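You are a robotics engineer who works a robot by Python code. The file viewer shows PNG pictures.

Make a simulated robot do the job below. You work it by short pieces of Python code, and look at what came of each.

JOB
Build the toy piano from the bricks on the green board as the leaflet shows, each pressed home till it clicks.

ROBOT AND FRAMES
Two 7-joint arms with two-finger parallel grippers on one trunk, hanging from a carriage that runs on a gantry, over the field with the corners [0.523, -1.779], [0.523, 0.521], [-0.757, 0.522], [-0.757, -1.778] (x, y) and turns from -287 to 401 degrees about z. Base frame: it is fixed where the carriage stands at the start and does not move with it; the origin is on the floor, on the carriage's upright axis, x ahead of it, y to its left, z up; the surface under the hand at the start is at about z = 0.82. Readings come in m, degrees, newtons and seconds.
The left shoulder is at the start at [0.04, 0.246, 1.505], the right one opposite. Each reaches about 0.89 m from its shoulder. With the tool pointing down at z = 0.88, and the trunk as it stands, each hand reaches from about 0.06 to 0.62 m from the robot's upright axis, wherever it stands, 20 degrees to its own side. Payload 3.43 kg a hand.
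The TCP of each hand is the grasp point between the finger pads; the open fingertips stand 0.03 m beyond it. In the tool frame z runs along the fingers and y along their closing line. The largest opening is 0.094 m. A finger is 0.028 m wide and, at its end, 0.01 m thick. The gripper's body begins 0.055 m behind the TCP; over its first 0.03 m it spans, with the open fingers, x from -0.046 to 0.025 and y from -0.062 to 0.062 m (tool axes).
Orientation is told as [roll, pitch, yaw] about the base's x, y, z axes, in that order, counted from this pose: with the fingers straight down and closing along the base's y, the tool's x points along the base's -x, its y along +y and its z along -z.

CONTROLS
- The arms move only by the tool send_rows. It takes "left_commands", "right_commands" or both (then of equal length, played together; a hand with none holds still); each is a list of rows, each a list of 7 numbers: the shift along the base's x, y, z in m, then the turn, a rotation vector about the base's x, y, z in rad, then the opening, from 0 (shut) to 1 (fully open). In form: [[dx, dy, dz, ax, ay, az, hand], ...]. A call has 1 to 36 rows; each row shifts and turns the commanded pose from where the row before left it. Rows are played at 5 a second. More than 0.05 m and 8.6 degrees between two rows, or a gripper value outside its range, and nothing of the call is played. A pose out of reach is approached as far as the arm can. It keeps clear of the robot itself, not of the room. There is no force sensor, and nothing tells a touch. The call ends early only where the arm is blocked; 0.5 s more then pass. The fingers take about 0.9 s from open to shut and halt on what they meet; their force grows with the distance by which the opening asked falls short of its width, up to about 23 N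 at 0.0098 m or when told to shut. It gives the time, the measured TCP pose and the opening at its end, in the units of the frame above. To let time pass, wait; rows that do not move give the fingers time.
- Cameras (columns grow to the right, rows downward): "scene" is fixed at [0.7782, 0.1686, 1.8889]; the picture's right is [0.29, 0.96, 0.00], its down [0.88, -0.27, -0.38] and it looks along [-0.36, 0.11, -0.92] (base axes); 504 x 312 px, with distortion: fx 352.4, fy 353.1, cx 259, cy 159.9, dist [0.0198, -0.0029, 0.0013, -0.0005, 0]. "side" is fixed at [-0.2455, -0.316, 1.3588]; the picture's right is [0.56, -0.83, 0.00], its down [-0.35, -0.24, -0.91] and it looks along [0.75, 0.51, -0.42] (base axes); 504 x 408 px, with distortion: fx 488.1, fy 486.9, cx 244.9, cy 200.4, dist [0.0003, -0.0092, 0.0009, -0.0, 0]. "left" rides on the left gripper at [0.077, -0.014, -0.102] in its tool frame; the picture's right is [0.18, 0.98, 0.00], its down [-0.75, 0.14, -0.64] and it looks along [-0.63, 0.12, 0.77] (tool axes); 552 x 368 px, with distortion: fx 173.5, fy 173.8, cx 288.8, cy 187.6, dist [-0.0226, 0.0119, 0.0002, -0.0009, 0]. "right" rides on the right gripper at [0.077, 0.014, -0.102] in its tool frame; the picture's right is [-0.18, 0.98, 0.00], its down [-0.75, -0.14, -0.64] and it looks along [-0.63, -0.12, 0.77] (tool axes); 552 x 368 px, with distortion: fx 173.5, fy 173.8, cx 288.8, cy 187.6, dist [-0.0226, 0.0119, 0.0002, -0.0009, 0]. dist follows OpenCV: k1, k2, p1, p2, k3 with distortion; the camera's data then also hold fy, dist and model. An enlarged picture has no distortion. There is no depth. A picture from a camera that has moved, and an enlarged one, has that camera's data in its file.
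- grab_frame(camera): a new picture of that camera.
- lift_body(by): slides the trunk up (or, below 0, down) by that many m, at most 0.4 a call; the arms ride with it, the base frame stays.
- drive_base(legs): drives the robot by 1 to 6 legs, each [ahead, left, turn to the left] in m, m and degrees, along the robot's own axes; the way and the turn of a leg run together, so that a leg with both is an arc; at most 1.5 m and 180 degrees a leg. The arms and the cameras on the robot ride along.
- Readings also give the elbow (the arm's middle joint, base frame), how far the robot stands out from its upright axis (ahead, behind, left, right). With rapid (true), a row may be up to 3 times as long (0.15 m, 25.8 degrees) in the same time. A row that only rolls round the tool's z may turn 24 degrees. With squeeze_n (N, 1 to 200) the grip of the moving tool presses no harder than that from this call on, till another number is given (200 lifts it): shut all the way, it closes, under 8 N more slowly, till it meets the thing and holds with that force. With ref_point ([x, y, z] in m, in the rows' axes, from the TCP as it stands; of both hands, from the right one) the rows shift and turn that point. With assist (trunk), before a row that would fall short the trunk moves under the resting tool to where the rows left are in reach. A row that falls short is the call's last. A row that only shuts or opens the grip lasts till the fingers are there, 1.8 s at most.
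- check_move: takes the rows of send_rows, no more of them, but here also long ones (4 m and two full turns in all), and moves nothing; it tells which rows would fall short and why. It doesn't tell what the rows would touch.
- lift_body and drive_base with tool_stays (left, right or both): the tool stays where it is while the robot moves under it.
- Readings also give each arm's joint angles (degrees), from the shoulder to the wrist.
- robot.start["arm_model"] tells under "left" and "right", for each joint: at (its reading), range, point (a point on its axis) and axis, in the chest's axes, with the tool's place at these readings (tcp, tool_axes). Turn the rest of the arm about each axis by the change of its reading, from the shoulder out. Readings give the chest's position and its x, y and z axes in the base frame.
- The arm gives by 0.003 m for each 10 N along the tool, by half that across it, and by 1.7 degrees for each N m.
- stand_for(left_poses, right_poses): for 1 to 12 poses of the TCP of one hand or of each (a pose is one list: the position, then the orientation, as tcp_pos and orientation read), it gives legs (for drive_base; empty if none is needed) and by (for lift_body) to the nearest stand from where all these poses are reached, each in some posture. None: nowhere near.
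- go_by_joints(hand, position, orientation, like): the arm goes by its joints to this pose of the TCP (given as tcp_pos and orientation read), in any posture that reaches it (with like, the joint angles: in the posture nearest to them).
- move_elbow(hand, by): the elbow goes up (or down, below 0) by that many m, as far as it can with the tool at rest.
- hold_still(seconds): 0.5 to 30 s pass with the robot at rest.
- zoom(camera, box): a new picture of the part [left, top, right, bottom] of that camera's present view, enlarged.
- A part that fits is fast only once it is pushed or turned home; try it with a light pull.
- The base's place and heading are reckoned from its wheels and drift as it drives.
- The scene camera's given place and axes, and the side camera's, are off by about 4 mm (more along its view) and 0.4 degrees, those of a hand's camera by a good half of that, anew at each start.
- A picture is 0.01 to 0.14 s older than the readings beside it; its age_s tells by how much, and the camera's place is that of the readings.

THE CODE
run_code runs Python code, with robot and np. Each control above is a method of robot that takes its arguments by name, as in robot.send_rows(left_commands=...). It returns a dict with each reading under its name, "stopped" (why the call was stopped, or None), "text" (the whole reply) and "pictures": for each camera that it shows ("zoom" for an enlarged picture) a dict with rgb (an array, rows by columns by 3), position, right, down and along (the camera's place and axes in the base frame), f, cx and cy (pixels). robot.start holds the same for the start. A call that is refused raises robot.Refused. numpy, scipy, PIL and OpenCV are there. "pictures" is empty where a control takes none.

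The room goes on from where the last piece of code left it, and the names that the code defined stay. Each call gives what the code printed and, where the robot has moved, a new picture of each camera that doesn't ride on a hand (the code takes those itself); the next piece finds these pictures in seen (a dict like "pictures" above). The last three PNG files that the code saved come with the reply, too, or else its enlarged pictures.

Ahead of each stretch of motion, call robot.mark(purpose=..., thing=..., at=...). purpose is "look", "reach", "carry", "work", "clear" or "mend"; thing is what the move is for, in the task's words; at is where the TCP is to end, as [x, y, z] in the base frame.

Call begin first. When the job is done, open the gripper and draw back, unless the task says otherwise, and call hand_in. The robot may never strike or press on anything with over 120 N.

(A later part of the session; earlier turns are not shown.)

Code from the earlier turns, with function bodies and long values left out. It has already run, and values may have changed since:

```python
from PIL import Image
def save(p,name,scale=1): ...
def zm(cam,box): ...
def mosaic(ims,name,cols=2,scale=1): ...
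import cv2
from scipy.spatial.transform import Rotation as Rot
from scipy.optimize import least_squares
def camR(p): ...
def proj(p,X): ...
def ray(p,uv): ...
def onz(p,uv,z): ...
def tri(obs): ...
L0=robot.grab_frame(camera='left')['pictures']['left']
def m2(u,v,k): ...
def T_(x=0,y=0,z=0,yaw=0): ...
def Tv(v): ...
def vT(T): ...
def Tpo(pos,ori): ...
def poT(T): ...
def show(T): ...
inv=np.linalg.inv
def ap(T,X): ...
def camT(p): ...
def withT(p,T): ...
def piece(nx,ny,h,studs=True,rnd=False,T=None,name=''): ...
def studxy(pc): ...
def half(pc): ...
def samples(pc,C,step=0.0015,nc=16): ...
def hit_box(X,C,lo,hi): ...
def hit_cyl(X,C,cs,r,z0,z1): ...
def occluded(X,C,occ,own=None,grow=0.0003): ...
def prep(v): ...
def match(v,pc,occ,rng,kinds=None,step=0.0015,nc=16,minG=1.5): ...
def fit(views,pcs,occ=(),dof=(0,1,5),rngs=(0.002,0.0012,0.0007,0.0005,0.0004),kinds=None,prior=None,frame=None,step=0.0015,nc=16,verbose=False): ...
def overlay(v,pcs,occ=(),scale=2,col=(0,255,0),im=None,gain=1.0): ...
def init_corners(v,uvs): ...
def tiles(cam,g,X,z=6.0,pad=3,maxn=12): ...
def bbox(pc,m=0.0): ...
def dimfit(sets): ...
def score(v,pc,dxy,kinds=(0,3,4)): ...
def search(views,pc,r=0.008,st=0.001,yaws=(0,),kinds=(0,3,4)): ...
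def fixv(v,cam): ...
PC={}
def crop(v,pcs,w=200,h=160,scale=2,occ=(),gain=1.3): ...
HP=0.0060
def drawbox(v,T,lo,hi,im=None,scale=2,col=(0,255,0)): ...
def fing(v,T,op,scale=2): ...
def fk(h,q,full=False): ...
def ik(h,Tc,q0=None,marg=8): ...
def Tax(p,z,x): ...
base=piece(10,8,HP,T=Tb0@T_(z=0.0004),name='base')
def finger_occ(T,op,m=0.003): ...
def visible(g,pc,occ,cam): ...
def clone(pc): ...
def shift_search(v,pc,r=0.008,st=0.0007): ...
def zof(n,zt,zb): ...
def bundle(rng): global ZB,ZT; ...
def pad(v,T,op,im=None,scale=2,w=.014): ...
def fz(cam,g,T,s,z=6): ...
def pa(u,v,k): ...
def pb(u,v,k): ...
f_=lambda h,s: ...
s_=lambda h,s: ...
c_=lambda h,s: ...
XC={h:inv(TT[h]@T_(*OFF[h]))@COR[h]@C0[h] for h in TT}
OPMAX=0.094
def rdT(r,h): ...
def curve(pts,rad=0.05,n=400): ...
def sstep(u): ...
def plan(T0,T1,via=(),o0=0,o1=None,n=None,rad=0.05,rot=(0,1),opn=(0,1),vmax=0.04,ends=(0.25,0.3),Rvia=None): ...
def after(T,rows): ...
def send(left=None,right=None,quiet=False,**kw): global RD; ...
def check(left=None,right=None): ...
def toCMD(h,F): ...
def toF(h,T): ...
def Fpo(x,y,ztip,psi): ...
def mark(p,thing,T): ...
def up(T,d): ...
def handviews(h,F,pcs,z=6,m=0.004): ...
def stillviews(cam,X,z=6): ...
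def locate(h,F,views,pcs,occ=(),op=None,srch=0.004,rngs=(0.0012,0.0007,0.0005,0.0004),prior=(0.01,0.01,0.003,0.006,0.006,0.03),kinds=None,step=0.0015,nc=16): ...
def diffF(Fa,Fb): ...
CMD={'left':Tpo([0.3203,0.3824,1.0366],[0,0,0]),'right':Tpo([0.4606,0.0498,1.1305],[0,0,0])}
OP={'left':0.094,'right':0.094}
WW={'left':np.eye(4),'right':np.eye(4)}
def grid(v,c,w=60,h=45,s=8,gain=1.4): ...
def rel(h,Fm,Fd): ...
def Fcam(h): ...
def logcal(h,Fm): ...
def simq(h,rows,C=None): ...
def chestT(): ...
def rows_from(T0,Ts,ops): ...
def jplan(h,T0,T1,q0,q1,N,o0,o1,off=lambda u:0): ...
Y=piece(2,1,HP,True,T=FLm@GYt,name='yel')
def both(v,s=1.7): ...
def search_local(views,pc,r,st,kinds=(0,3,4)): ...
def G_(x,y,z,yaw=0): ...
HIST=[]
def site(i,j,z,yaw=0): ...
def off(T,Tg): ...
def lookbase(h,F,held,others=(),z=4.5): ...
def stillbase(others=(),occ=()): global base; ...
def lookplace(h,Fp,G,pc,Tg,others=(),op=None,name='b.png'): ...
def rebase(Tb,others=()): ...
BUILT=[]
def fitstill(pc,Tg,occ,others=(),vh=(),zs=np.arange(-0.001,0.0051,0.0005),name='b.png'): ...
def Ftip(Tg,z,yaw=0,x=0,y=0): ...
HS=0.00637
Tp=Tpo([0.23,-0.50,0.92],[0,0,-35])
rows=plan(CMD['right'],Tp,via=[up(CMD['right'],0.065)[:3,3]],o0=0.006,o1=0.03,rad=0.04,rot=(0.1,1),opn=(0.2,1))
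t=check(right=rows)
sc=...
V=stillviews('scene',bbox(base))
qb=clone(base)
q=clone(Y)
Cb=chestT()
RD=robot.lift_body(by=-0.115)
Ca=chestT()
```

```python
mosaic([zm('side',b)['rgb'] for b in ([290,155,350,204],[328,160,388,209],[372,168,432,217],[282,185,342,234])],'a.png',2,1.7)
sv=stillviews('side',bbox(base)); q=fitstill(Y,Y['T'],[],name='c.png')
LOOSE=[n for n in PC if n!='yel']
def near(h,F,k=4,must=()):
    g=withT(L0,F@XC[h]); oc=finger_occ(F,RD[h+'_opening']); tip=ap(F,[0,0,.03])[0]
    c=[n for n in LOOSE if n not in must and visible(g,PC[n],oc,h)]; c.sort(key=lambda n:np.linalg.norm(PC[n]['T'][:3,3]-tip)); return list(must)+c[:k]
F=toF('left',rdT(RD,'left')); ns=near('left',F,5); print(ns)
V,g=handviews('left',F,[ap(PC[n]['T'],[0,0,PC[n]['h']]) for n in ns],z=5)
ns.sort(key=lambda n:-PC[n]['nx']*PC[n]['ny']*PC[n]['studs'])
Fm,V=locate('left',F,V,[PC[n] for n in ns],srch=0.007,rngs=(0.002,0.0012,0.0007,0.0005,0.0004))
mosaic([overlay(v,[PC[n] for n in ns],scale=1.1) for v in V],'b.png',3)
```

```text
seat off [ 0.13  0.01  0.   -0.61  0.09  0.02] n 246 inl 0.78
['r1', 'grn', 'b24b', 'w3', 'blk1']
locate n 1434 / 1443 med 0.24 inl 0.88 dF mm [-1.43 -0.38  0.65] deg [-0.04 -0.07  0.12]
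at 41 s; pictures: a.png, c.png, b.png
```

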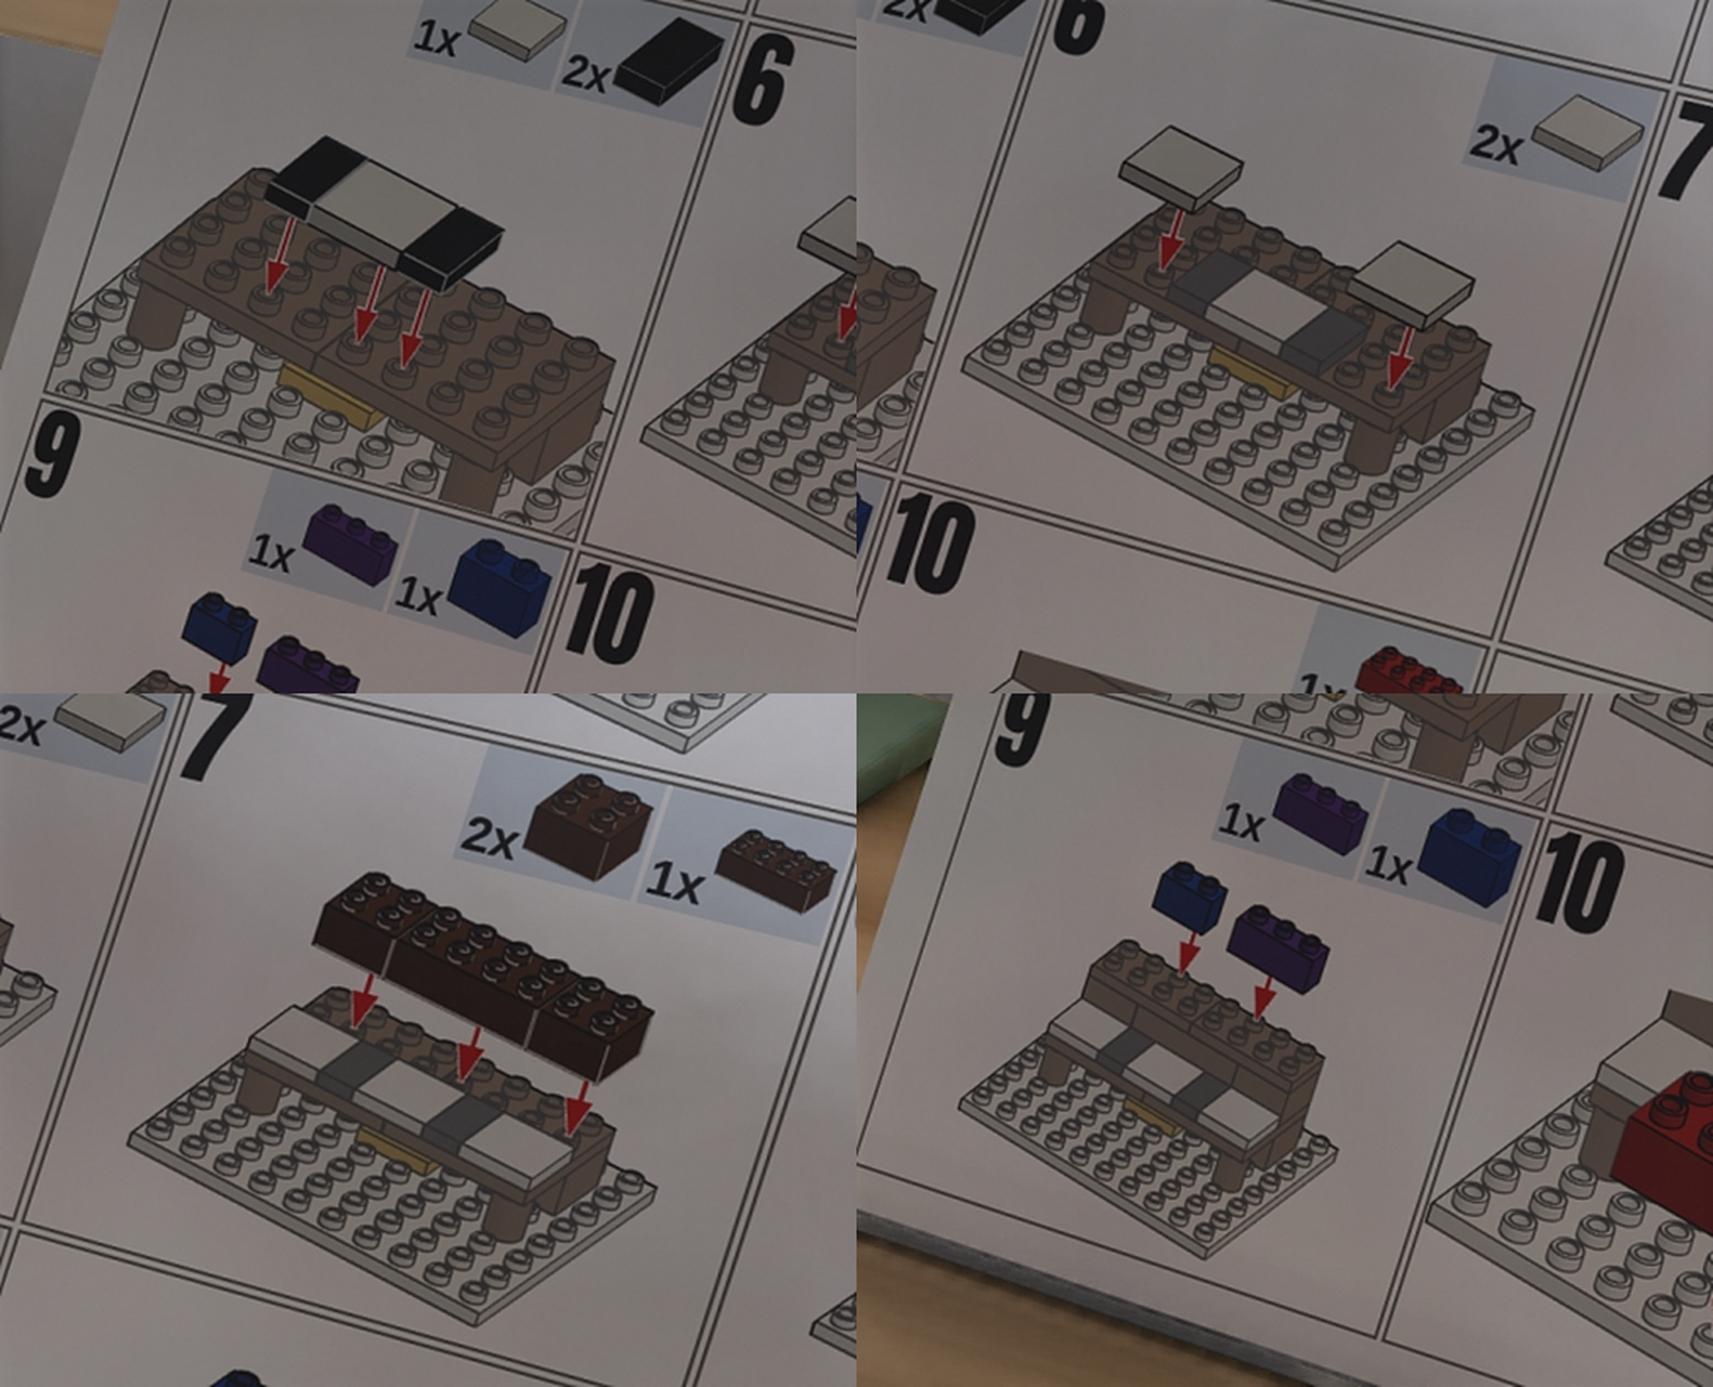

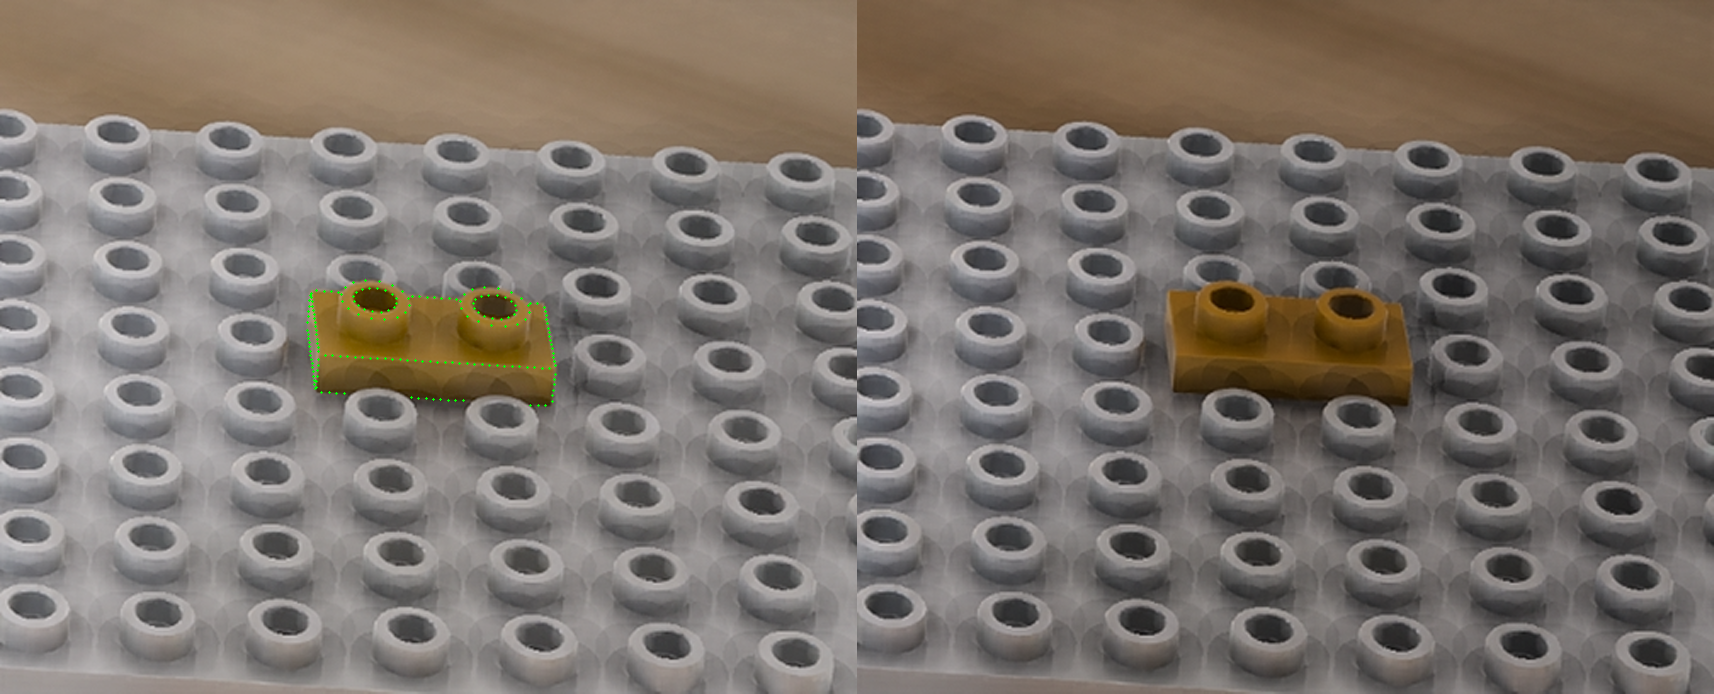

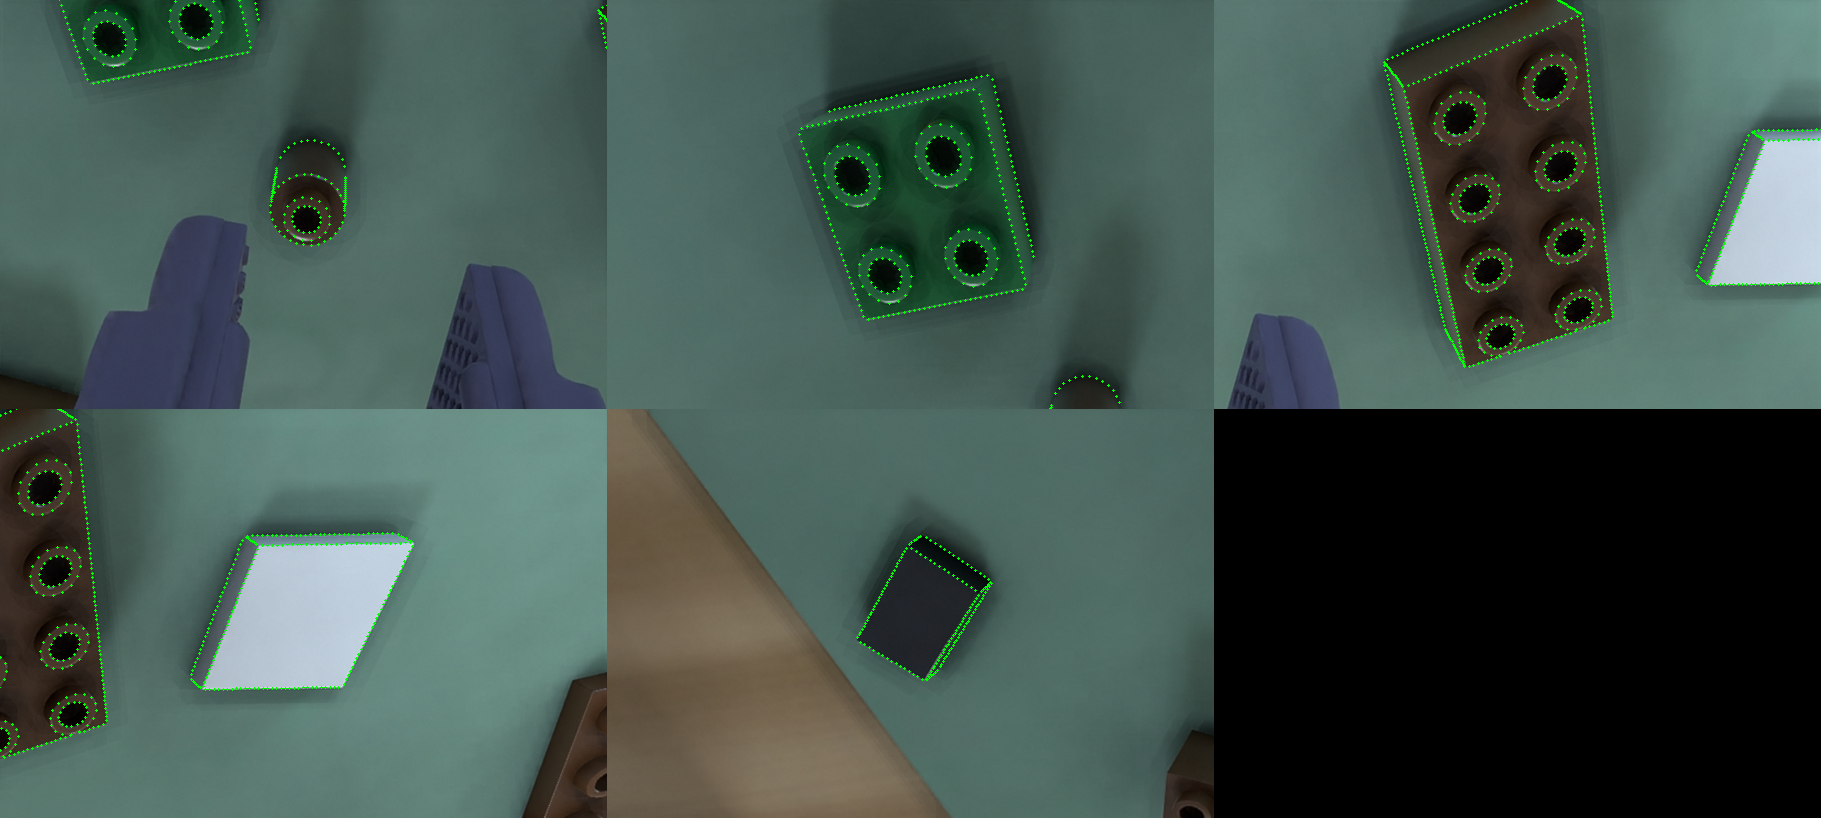

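```python
FREE=[]
def updW(Fm,h='left'):
    FREE.append((CMD[h].copy(),Fm.copy()))
    def res(x):
        W=T_(*x[:3],x[3]); r=[]
        for c,f in FREE:
            d=diffF(W@f,c); d=np.r_[(c[:3,3]-(W@f)[:3,3])*1000,d[5]]; r.append(d/[.8,.8,.8,.2])
        return np.concatenate(r)
    s=least_squares(res,np.zeros(4),diff_step=None,x_scale=[1e-3,1e-3,1e-3,.1],jac='3-point'); WW[h]=T_(*s.x[:3],s.x[3])
def updW(Fm,h='left'):
    FREE.append((CMD[h].copy(),Fm.copy())); a=np.array([f[:3,3] for c,f in FREE]); b=np.array([c[:3,3] for c,f in FREE])
    yw=np.array([Rot.from_matrix(c[:3,:3]@f[:3,:3].T).as_rotvec()[2] for c,f in FREE]); A=a-a.mean(0);B=b-b.mean(0)
    wy=1/np.radians(0.25)**2; wp=1/0.0008**2
    th=(wy*yw.sum()+wp*(A[:,0]*B[:,1]-A[:,1]*B[:,0]).sum())/(wy*len(yw)+wp*(A[:,:2]**2).sum())
    W=T_(yaw=np.degrees(th)); W[:3,3]=b.mean(0)-W[:3,:3]@a.mean(0); WW[h]=W
    print('arm error',diffF(toF(h,CMD[h]),Fm),'W',show(W)[[0,1,2,5]])
updW(Fm); logcal('left',Fm)
pc=PC['r1']; Fd=Fpo(*pc['T'][:2,3],pc['T'][2,3]+0.007,-20); Td=toCMD('left',Fd)
rows=plan(CMD['left'],Td,via=[up(Td,0.03)[:3,3]],o0=0.031,o1=0.028,rad=0.02,vmax=0.02,opn=(0,0.3))
Tg=site(1,4,HS); Fp=up(Tg,0.012)@inv(G_(0,0,0.037,180)); print(poT(Fp)); Tp=toCMD('left',Fp)
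r2=plan(Td,Tp,via=[up(Td,0.06)[:3,3],up(Tp,0.05)[:3,3]],o0=0,rad=0.04,rot=(0.08,0.9))
print(len(rows),len(r2),check(left=np.r_[rows,r2]))
```

```text
arm error [-0.    0.    0.   -0.12 -0.04 -0.  ] W [ 3.39  1.18 -1.15  0.05]
(array([ 0.4434, -0.0146,  0.8788]), array([  0.    ,   0.    , -61.9002]))
5 19 every row is in reach
at 41 s; pictures: scene, side
```

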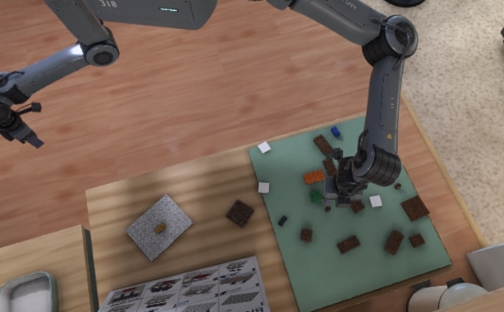

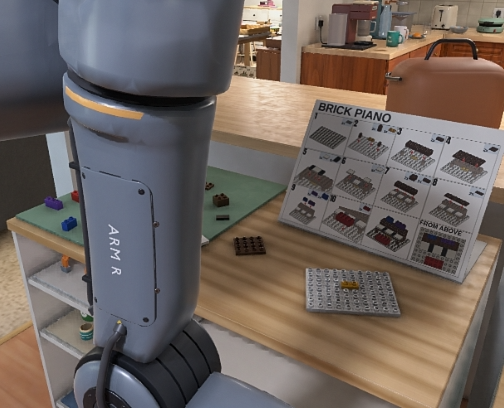

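```python
def lookloose(F,n=None,k=4,upd=True,srch=0.004):
    ns=near('left',F,k,must=[n] if n else [])
    V,g=handviews('left',F,[ap(PC[m]['T'],[0,0,PC[m]['h']]) for m in ns],z=5)
    order=sorted(ns,key=lambda m:-min(PC[m]['nx']*PC[m]['ny'],4)*(1+PC[m]['studs'])+20*np.linalg.norm(PC[m]['T'][:3,3]-F[:3,3]))
    Fm,V=locate('left',F,V,[PC[m] for m in order],srch=srch,rngs=(0.0015,0.001,0.0006,0.0004)); logcal('left',Fm)
    if upd: updW(Fm)
    return Fm,V
mark('reach','brown round brick (leg)',Td); send(left=rows); HIST.append(RD)
Fm,V=lookloose(Fd,'r1'); G=inv(Fm)@pc['T']; print('in F',show(G))
Image.fromarray(overlay(V[0],pc,scale=1.7,gain=1.6)).save('b.png')
```

```text
left t 42.1 pos [0.5816, 0.4398, 0.8654] err mm [ 0.6 -2.4 -2.9] deg [-0.12  0.26 -0.05] op 0.0277 q [  9.  63. -27.  84. -71. -25.  93.]
locate n 1145 / 1148 med 0.27 inl 0.89 dF mm [ 0.16 -1.92  0.13] deg [-0.11  0.17 -0.01]
arm error [ 0.08 -0.96  0.06 -0.11  0.17 -0.  ] W [ 3.38  2.05 -1.22  0.06]
in F [  0.73   1.86  37.13 179.92   0.19 103.55]
at 42 s; pictures: scene, side, b.png
```

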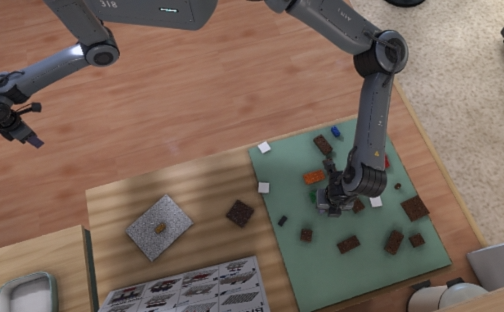

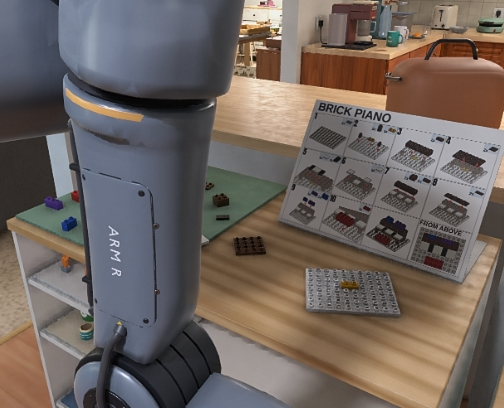

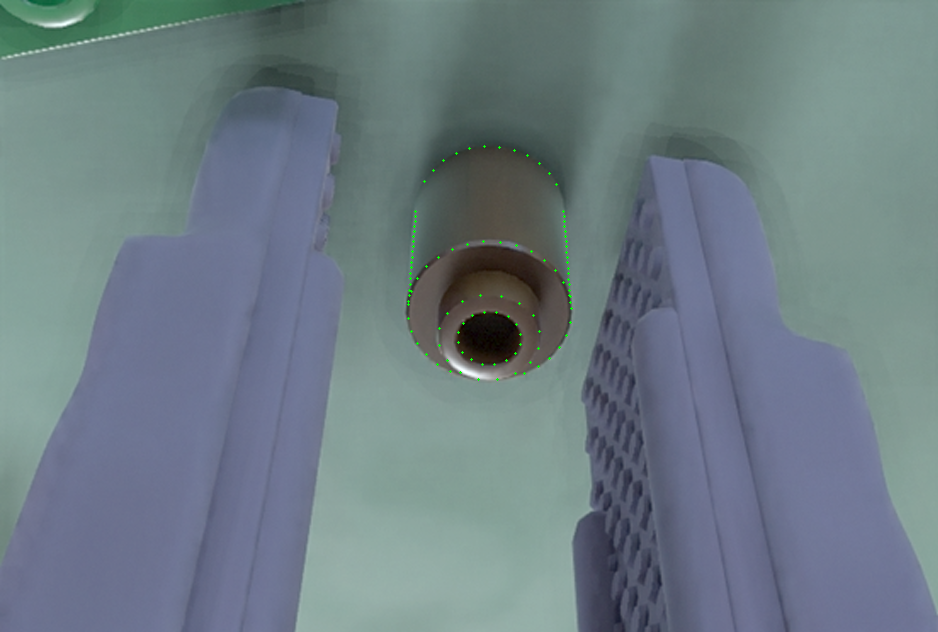

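```python
def grip(thing,pc,Fm,G,sq=200):
    mark('reach',thing,CMD['left']); send(left=[[0,0,0,0,0,0,0]],squeeze_n=sq); HIST.append(RD)
    G=G.copy(); e=Rot.from_matrix(G[:3,:3]).as_euler('xyz',degrees=True); yaw=0 if pc['rnd'] else round(e[2]/90)*90
    return G_(G[0,3],0,G[2,3],yaw)
def fitheld(pc,Fm,G,extra=(),occ=(),pz=0.0004,pr=0.006):
    pc['T']=Fm@G; op=RD['left_opening']
    vr,_=handviews('left',Fm,[pc],m=0.002); oc=finger_occ(Fm,op+0.0015,0.0004)+list(occ)
    i=fit(vr+list(extra),pc,oc,dof=(0,1,2,3,4) if pc['rnd'] else range(6),prior=[.002,.002,pz,pr,pr,.004],rngs=(0.0012,0.0007,0.0004,0.0004),step=0.0008,nc=24)
    G=inv(Fm)@pc['T']; print('held',show(G),'n',i['n'],'inl',round(i['inl'],2),'sd',i['sd'].round(2)); return G,vr
def carry(thing,pc,G,Tg,hover=0.0075,h0=0.06,h1=0.05):
    Fp=up(Tg,hover)@inv(G); Tp=toCMD('left',Fp); T0=CMD['left']; zt=max(T0[2,3]+h0,Tp[2,3]+h1)
    rows=plan(T0,Tp,via=[[*T0[:2,3],max(T0[2,3]+h0,zt-0.02)],[*Tp[:2,3],max(Tp[2,3]+h1,zt-0.02)]],o0=0,rad=0.04,rot=(0.06,0.9),ends=(0.22,0.35))
    t=check(left=rows); print(len(rows),t)
    if not t.startswith('every'): return None
    mark('carry',thing,Tp); send(left=rows); HIST.append(RD); return Fp
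def aim(Tg,G):
    """turn the target by half/quarter turns so that the tool ends near yaw -62"""
    return min((Tg@T_(yaw=a) for a in (0,180)),key=lambda T:abs(poT(T@inv(G))[1][2]+62))
def lookat(Fp,G,pc,Tg,refit=True,upd=False,name='b.png',side=True,pz=0.0004,pr=0.006):
    """base from the side camera, hand from the base, the held part from both"""
    pc['T']=Fp@G
    Tb,_=stillbase(BUILT,occ=finger_occ(Fp,RD['left_opening'],0.005)+[pc]); D=rebase(Tb); Tg=D@Tg
    Fm=lookbase('left',Fp,pc,BUILT); pc['T']=Fm@G
    if upd: updW(Fm)
    sv=stillviews('side',bbox(pc),7)
    print('off (old grip)',off(pc['T'],Tg))
    if refit: G,vr=fitheld(pc,Fm,G,sv if side else (),[base]+BUILT,pz,pr); print('off',off(pc['T'],Tg))
    else: vr,_=handviews('left',Fm,[ap(pc['T'],[0,0,pc['h']/2])])
    oc=finger_occ(Fm,RD['left_opening']+0.0015,0.0004)
    mosaic([overlay(vr[0],[pc,base]+BUILT,oc,scale=1.7,gain=1.5),overlay(sv[0],[pc],oc+[base]+BUILT,scale=1.7,gain=1.3)],name,2)
    return Fm,G,Tg
thing='brown round brick (leg)'
G=grip(thing,pc,Fm,G); G,vr=fitheld(pc,Fm,G); LOOSE.remove('r1')
Tg=aim(site(1,4,HS),G); Fp=carry(thing,pc,G,Tg)
if Fp is not None: Fm,G,Tg=lookat(Fp,G,pc,Tg,upd=True)
```

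```text
left t 43.1 pos [0.5816, 0.4399, 0.8654] err mm [ 0.6 -2.3 -2.9] deg [-0.12  0.26 -0.05] op 0.0146 q [  9.  63. -27.  84. -70. -25.  93.]
held [  0.58   0.07  37.08 180.     0.14  -0.  ] n 87 inl 0.47 sd [0.23 0.09 0.34 0.23 0.27]
19 every row is in reach
left t 47.4 pos [0.4458, -0.0127, 0.8718] err mm [-1.2 -0.2 -1.4] deg [-0.33  0.27 -0.07] op 0.0146 q [  65.   12. -102.   78.  -68.  -20.  117.]
base moved (side) [0.08 0.06 0.01] inl 0.97
locate n 705 / 714 med 0.16 inl 0.94 dF mm [ 0.58  1.49 -0.08] deg [-0.29  0.25  0.08]
arm error [ 0.27  1.03 -0.06 -0.29  0.25  0.06] W [ 3.08  1.75 -1.19  0.04]
off (old grip) [ 1.03 -0.92  7.42  0.36  0.14  0.08]
held [  0.63   0.19  37.04 179.7    0.14  -0.  ] n 88 inl 0.59 sd [0.18 0.07 0.33 0.19 0.22]
off [ 1.08 -1.04  7.46  0.06  0.14  0.08]
at 47 s; pictures: scene, side, b.png
```

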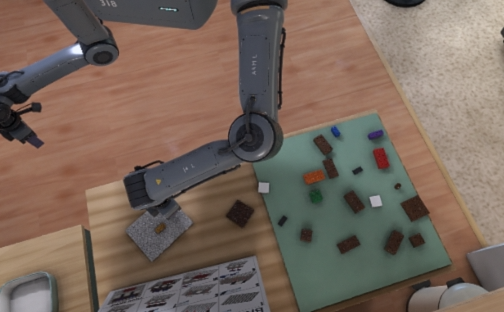

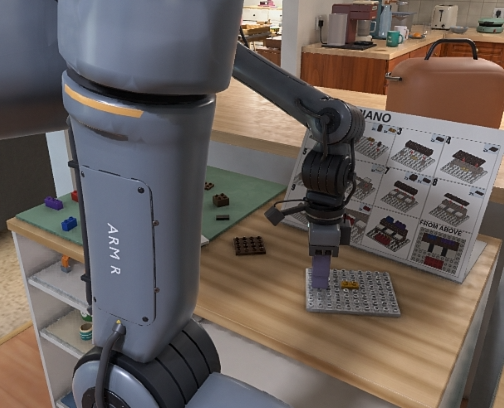

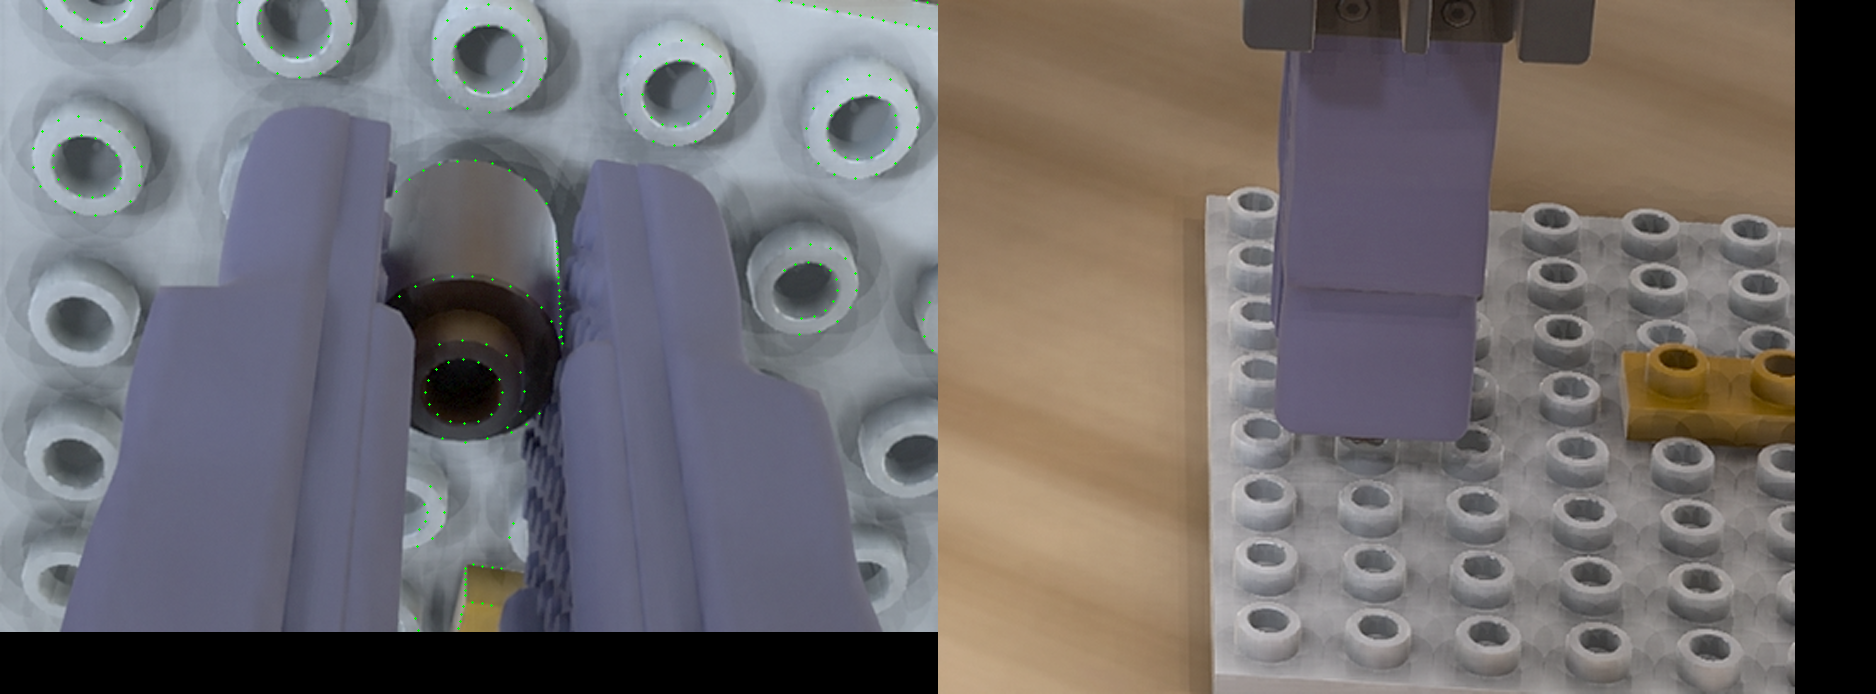

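```python
PL=[]
def errF(Fm): return diffF(toF('left',CMD['left']),Fm)
def cmd_for(Fd,e):
    F=Fd.copy(); F[:3,3]-=e[:3]/1000; F[:3,:3]=Rot.from_rotvec(-np.radians(e[3:])).as_matrix()@F[:3,:3]; return toCMD('left',F)
def ehat(Fm,a=0.35):
    e=errF(Fm); m=np.sum([diffF(toF('left',c),f) for c,f in PL[-8:]],0)/(len(PL[-8:])+0.7); eh=a*e+(1-a)*m; eh[3:]=0.7*e[3:]+0.3*m[3:]; return eh
def lower(thing,Fm,G,Tg,z=0.002,a=0.35):
    eh=ehat(Fm,a); Fd=up(Tg,z)@inv(G); Td=cmd_for(Fd,eh); dz=CMD['left'][2,3]-Td[2,3]; print('e',errF(Fm),'ehat',eh.round(2))
    rows=rows_from(CMD['left'],[up(Td,dz*k) for k in(0.85,0.6,0.3,0)],[0]*4); mark('work',thing,Td); send(left=rows); HIST.append(RD); return Fd
PL.append((CMD['left'].copy(),Fm.copy()))
Fd=lower(thing,Fm,G,Tg); Fm,G,Tg=lookat(up(Fd,0.0015),G,pc,Tg); print('e',errF(Fm))
```

```text
e [ 0.27  1.03 -0.06 -0.29  0.25  0.06] ehat [ 0.2   0.75 -0.04 -0.25  0.22  0.05]
left t 48.5 pos [0.4449, -0.0162, 0.8665] err mm [-1.8 -2.4 -1.2] deg [0.23 0.02 0.  ] op 0.0146 q [  65.   11. -102.   77.  -68.  -20.  117.]
base moved (side) [ 0.36 -0.07  0.06] inl 0.96
locate n 691 / 695 med 0.17 inl 0.93 dF mm [ 0.21 -0.45 -0.67] deg [ 0.29 -0.12  0.04]
off (old grip) [ 0.   -0.25  2.83 -0.25 -0.2  -0.01]
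held [  0.6    0.23  37.07 179.53   0.07   0.  ] n 88 inl 0.66 sd [0.19 0.07 0.33 0.18 0.22]
off [-0.03 -0.29  2.8  -0.41 -0.14 -0.02]
e [0.4  0.31 0.79 0.04 0.1  0.1 ]
at 48 s; pictures: scene, side, b.png
```

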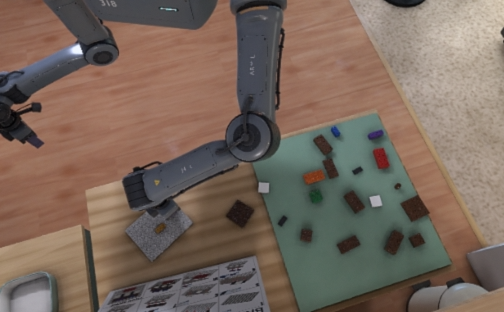

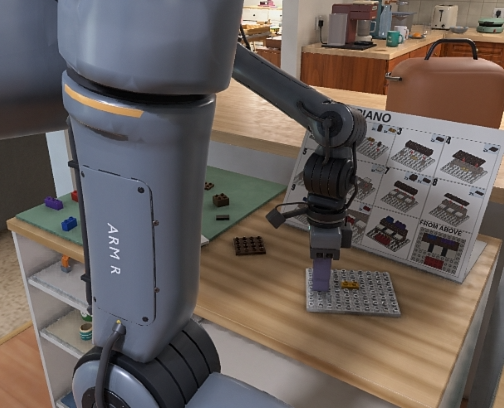

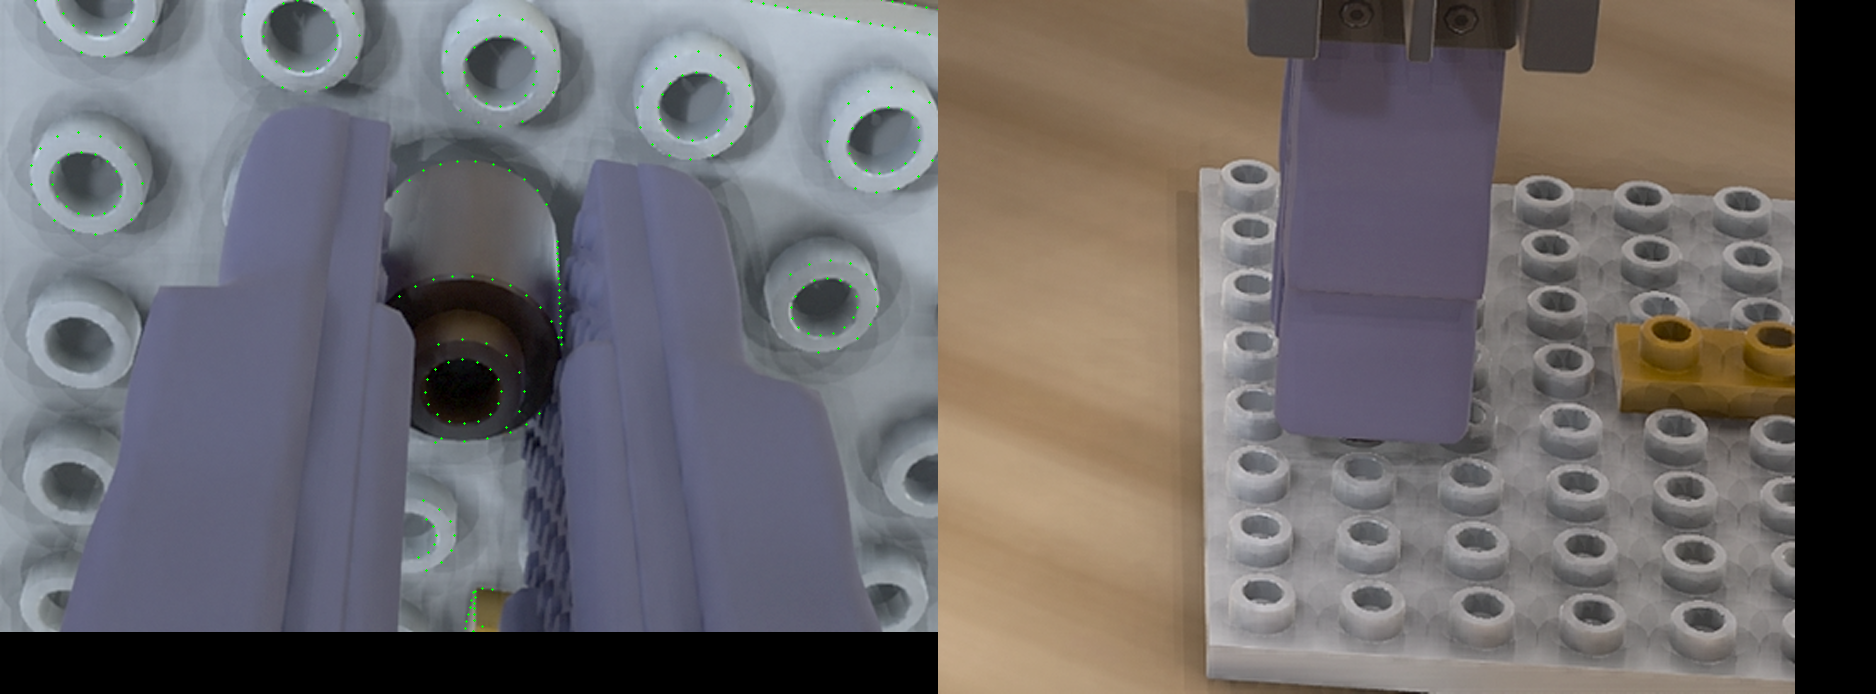

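```python
def press(thing,Fm,G,Tg,N=20,n=4):
    z=off(Fm@G,Tg)[2]/1000; e=errF(Fm)[2]/1000
    Td=up(CMD['left'],-(z-e)-0.0003*N); rows=plan(CMD['left'],Td,o0=OP['left'],n=n,ends=(0.1,0.3)); mark('work',thing,Td); send(left=rows); HIST.append(RD); return up(Fm,-z)
Fp=press(thing,Fm,G,Tg,N=16); Fm,G,Tg=lookat(Fp,G,pc,Tg,pz=0.001); print('e',errF(Fm))
```

```text
left t 49.3 pos [0.4461, -0.0152, 0.8632] err mm [-0.6 -1.4  2.3] deg [0.27 0.16 0.  ] op 0.0146 q [  65.   11. -102.   76.  -67.  -20.  117.]
base moved (side) [ 0.01 -0.01 -0.  ] inl 0.97
locate n 641 / 650 med 0.16 inl 0.94 dF mm [ 0.08 -0.05 -0.2 ] deg [0.06 0.05 0.03]
off (old grip) [-0.05 -0.33 -0.19 -0.4  -0.21  0.02]
held [  1.24   0.02  36.17 179.7    0.07   0.  ] n 85 inl 0.64 sd [0.27 0.08 0.46 0.18 0.26]
off [ 0.59 -0.13  0.71 -0.23 -0.21  0.02]
e [0.48 0.26 4.6  0.1  0.14 0.12]
at 49 s; pictures: scene, side, b.png
```

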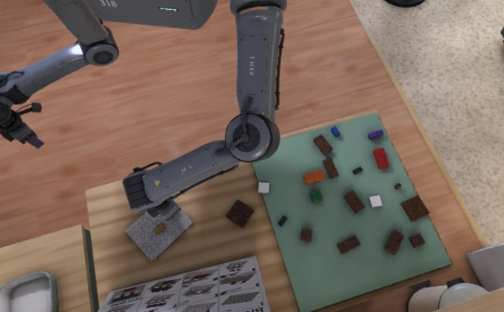

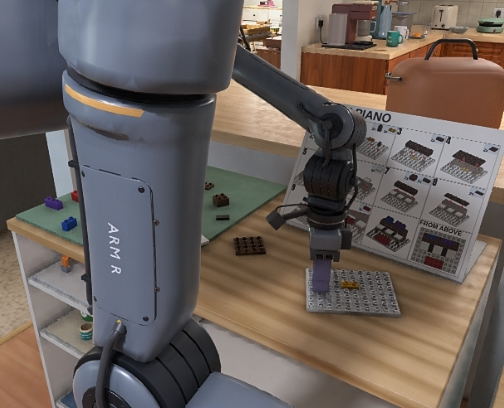

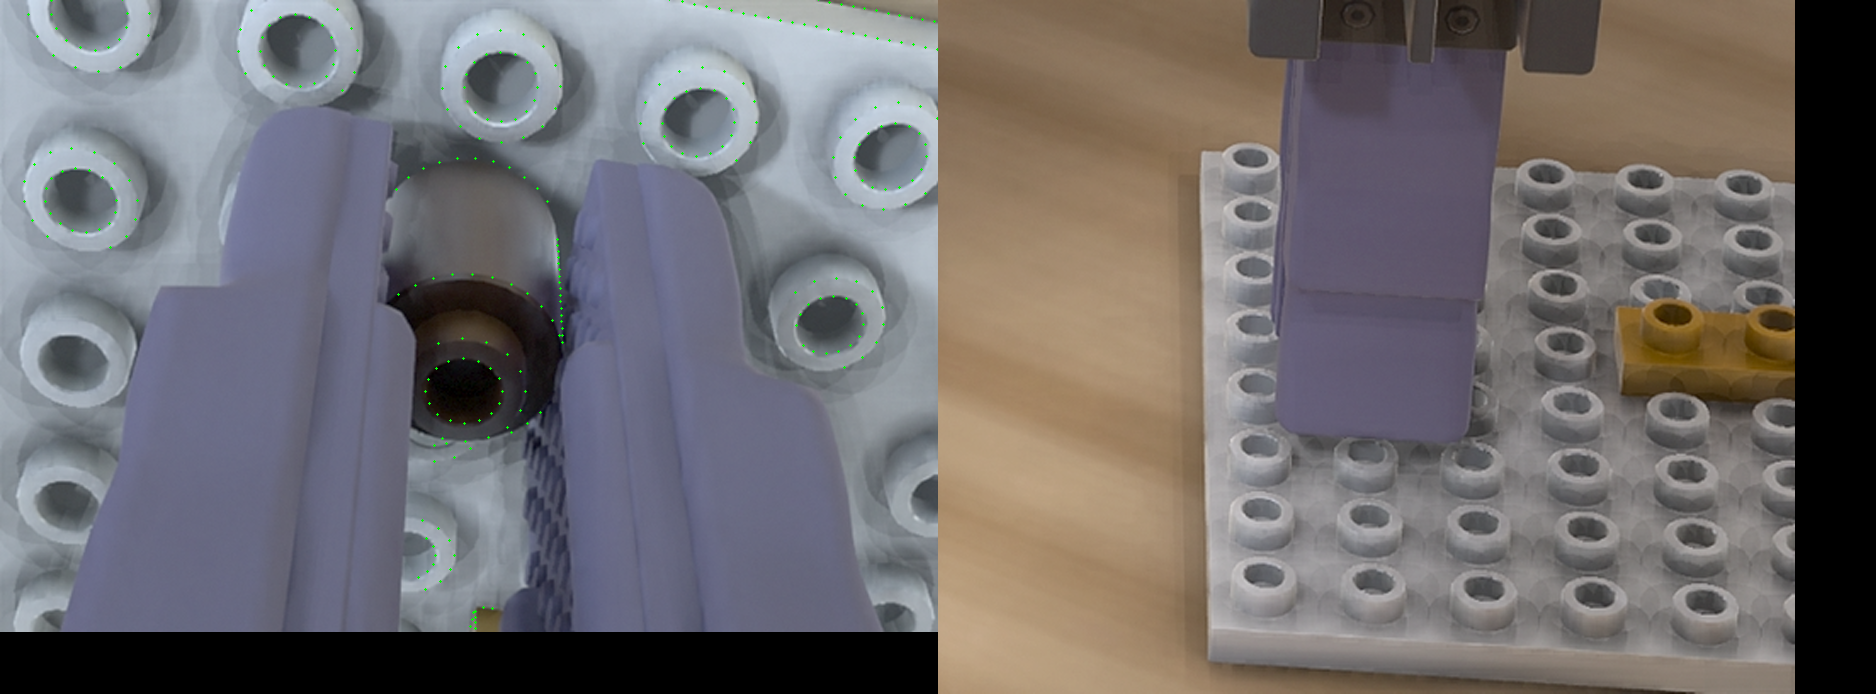

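```python
G=G_(0.0006,0.0002,0.03705,0); F1=Fm.copy()
def pull(thing,Fm,G,pc,Tg,d=0.002):
    e=errF(Fm)[2]/1000; Td=up(CMD['left'],e+d); rows=plan(CMD['left'],Td,o0=OP['left'],n=3); mark('work',thing,Td); send(left=rows); HIST.append(RD)
    pc['T']=Fm@G; V,g=handviews('left',Fm,[base],z=4.5)
    F2,V=locate('left',Fm,V,[base]+BUILT,occ=[pc],srch=0.003,kinds=(0,3,4),nc=12,prior=(0.01,0.01,0.004,0.02,0.02,0.03))
    print('part on base while pulled',off(F2@G,Tg))
    sv=stillviews('side',bbox(base)); qs=[clone(base)]+[clone(o) for o in BUILT]
    i=fit(sv,qs,finger_occ(Fm,RD['left_opening'],0.005)+[pc],dof=range(6),kinds=(0,3,4),nc=12,rngs=(0.0015,0.001,0.0006,0.0004),prior=[.002,.001,.003,.03,.03,.02])
    D=qs[0]['T']@inv(base['T']); print('base rose at the part by',((D@Tg)[:3,3]-Tg[:3,3]).round(5)*1000,'base',i['x'].round(2),'inl',round(i['inl'],2))
    return sv
sv=pull(thing,Fm,G,pc,Tg); mosaic([v['rgb'] for v in sv],'b.png',2,1.7)
```

```text
left t 50.4 pos [0.4446, -0.0142, 0.8638] err mm [-2.1 -0.4 -3.7] deg [0.23 0.02 0.  ] op 0.0146 q [  65.   11. -102.   77.  -68.  -20.  117.]
locate n 640 / 648 med 0.17 inl 0.94 dF mm [-0.08  0.1   0.03] deg [-0.17 -0.14 -0.05]
part on base while pulled [-0.06 -0.31 -0.15  0.03  0.08 -0.03]
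base rose at the part by [-0.12  1.13  0.63] base [-1.08  0.47  0.41 -0.02  0.22  0.05] inl 0.97
at 50 s; pictures: scene, side, b.png
```

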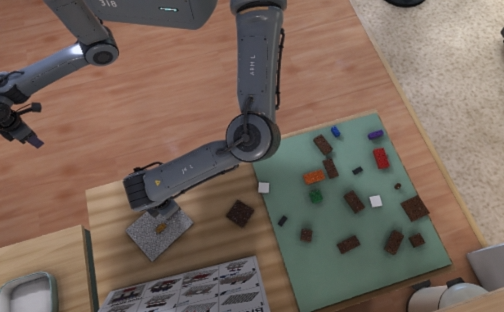

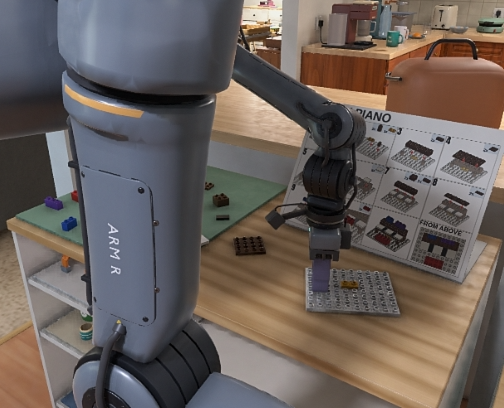

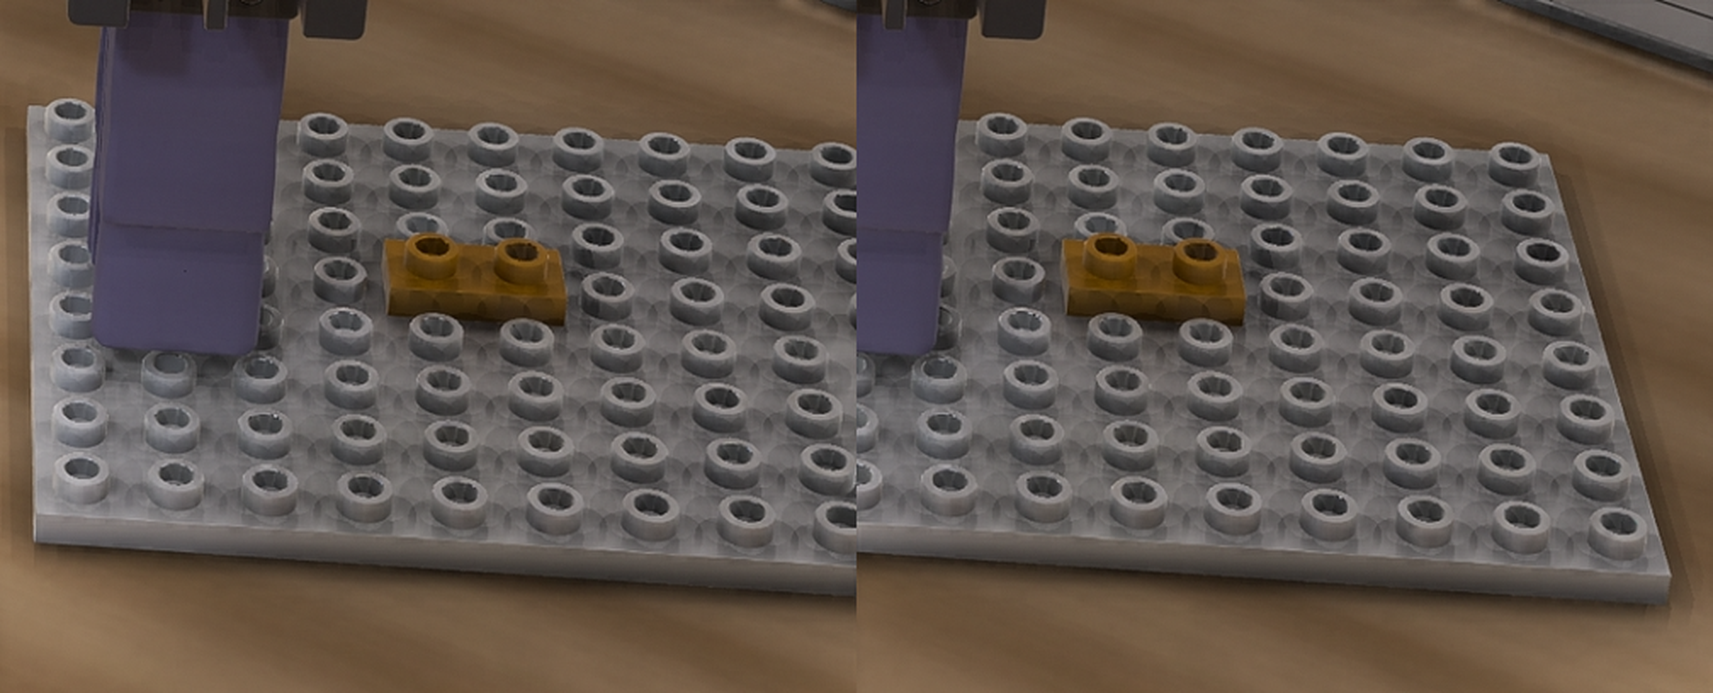

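```python
def graspF(n,depth_z,psi0,along=False,dx=0.0,dy=0.0):
    """finger frame over loose part n; tips depth_z above its bottom; closing across its short side (along: its long side)"""
    pc=PC[n]; th=show(pc['T'])[5]
    if pc['rnd']: psi=psi0
    else:
        per=90 if pc['nx']==pc['ny'] else 180; th+=90 if along else 0; psi=th+per*round((psi0-th)/per)
    return Fpo(*pc['T'][:2,3],pc['T'][2,3]+depth_z,psi)@T_(dx,dy,0)
def reach(thing,Fd,o_rel,o_grasp,down=0.0,h0=0.05,h1=0.06,e=np.zeros(6),old=None,release=True):
    T0=up(CMD['left'],-down); Td=cmd_for(Fd,e); zt=max(T0[2,3]+h0,Td[2,3]+h1)
    pre=([[0,0,-down,0,0,0,OP['left']/OPMAX]] if down else [])+([[0,0,0,0,0,0,o_rel/OPMAX]] if release else [])
    rows=plan(T0,Td,via=[[*T0[:2,3],max(T0[2,3]+h0,zt-0.02)],[*Td[:2,3],max(Td[2,3]+h1,zt-0.02)]],o0=o_rel,o1=o_grasp,rad=0.035,rot=(0.08,0.88),opn=(0.2,0.6),ends=(0.25,0.35))
    t=check(left=np.r_[pre,rows] if pre else rows); print(len(rows),t)
    if not t.startswith('every'): return False
    if pre: mark('clear',old or thing,T0); send(left=pre,quiet=True)
    mark('reach',thing,Td); send(left=rows); HIST.append(RD); return True
def seated(pc,Tg):
    pc['T']=Tg.copy(); BUILT.append(pc)
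def verify(pcs=None,name='c.png'):
    V=stillviews('scene',bbox(base)); V2=stillviews('side',np.r_[bbox(base),np.concatenate([bbox(p) for p in BUILT])])
    qs=[clone(base)]+[clone(o) for o in BUILT]; i=fit(V+V2,qs,dof=(0,1,5),kinds=(0,3,4),nc=10,step=0.002,rngs=(0.002,0.001,0.0006,0.0004)); rebase(qs[0]['T']); print('base',show(base['T']),i['x'].round(2),round(i['inl'],2))
    for pc in (pcs or BUILT[-1:]):
        oth=[base]+[b for b in BUILT if b is not pc]; best=None
        for z in np.arange(-0.001,0.0051,0.0005):
            q=clone(pc); q['T']=up(pc['T'],z); M=[match(v,q,oth,0.0004) for v in V2]; s=sum((m['w']*np.exp(-m['off']**2)).sum() for m in M if m)
            if best is None or s>best[0]: best=(s,q)
        q=best[1]; i=fit(V+V2,q,oth,dof=(0,1,2,3,4) if pc['rnd'] else range(6),prior=[.002,.002,.003,.02,.02,.01],rngs=(0.0006,0.0004,0.0004),step=0.001,nc=16)
        print(pc['name'],'seat',off(q['T'],pc['T']),'n',i['n'],'inl',round(i['inl'],2))
    X=np.mean([ap(p['T'],[0,0,p['h']/2])[0] for p in (pcs or BUILT[-1:])],0); v=stillviews('side',X[None],6)[0]
    mosaic([overlay(v,BUILT,[base],scale=1.7,gain=1.3),cv2.resize((255*(v['rgb']/255.)**(1/1.3)).astype(np.uint8),None,fx=1.7,fy=1.7,interpolation=cv2.INTER_CUBIC)],name,2)
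seated(pc,Tg)
pc=PC['r2']; Fd=graspF('r2',0.007,0)
if reach(thing,Fd,0.026,0.028,down=0.0015):
    verify(); Fm,V=lookloose(Fd,'r2'); G=inv(Fm)@pc['T']; print('in F',show(G)); Image.fromarray(overlay(V[0],pc,scale=1.3,gain=1.6)).save('b.png')
```

```text
28 every row is in reach
left t 57.2 pos [0.5752, 0.6747, 0.8656] err mm [-0.9 -1.4 -2.7] deg [-0.2   0.1  -0.14] op 0.0277 q [  55.   81. -108.   64.  -39.   16.  105.]
base [478.15 -59.62 823.45   0.     0.   -61.86] [-0.24  1.45 -0.02] 0.98
r1 seat [ 0.08 -0.06 -0.07 -0.16 -0.24  0.  ] n 262 inl 0.79
locate n 548 / 548 med 0.26 inl 0.87 dF mm [-1.13 -0.65  0.02] deg [-0.15  0.09 -0.14]
arm error [-0.69 -0.51  0.01 -0.15  0.09 -0.17] W [ 3.15  2.22 -1.19  0.01]
in F [  -1.19    0.76   37.01 -179.93    0.16  143.26]
at 57 s; pictures: scene, side, c.png, b.png
```

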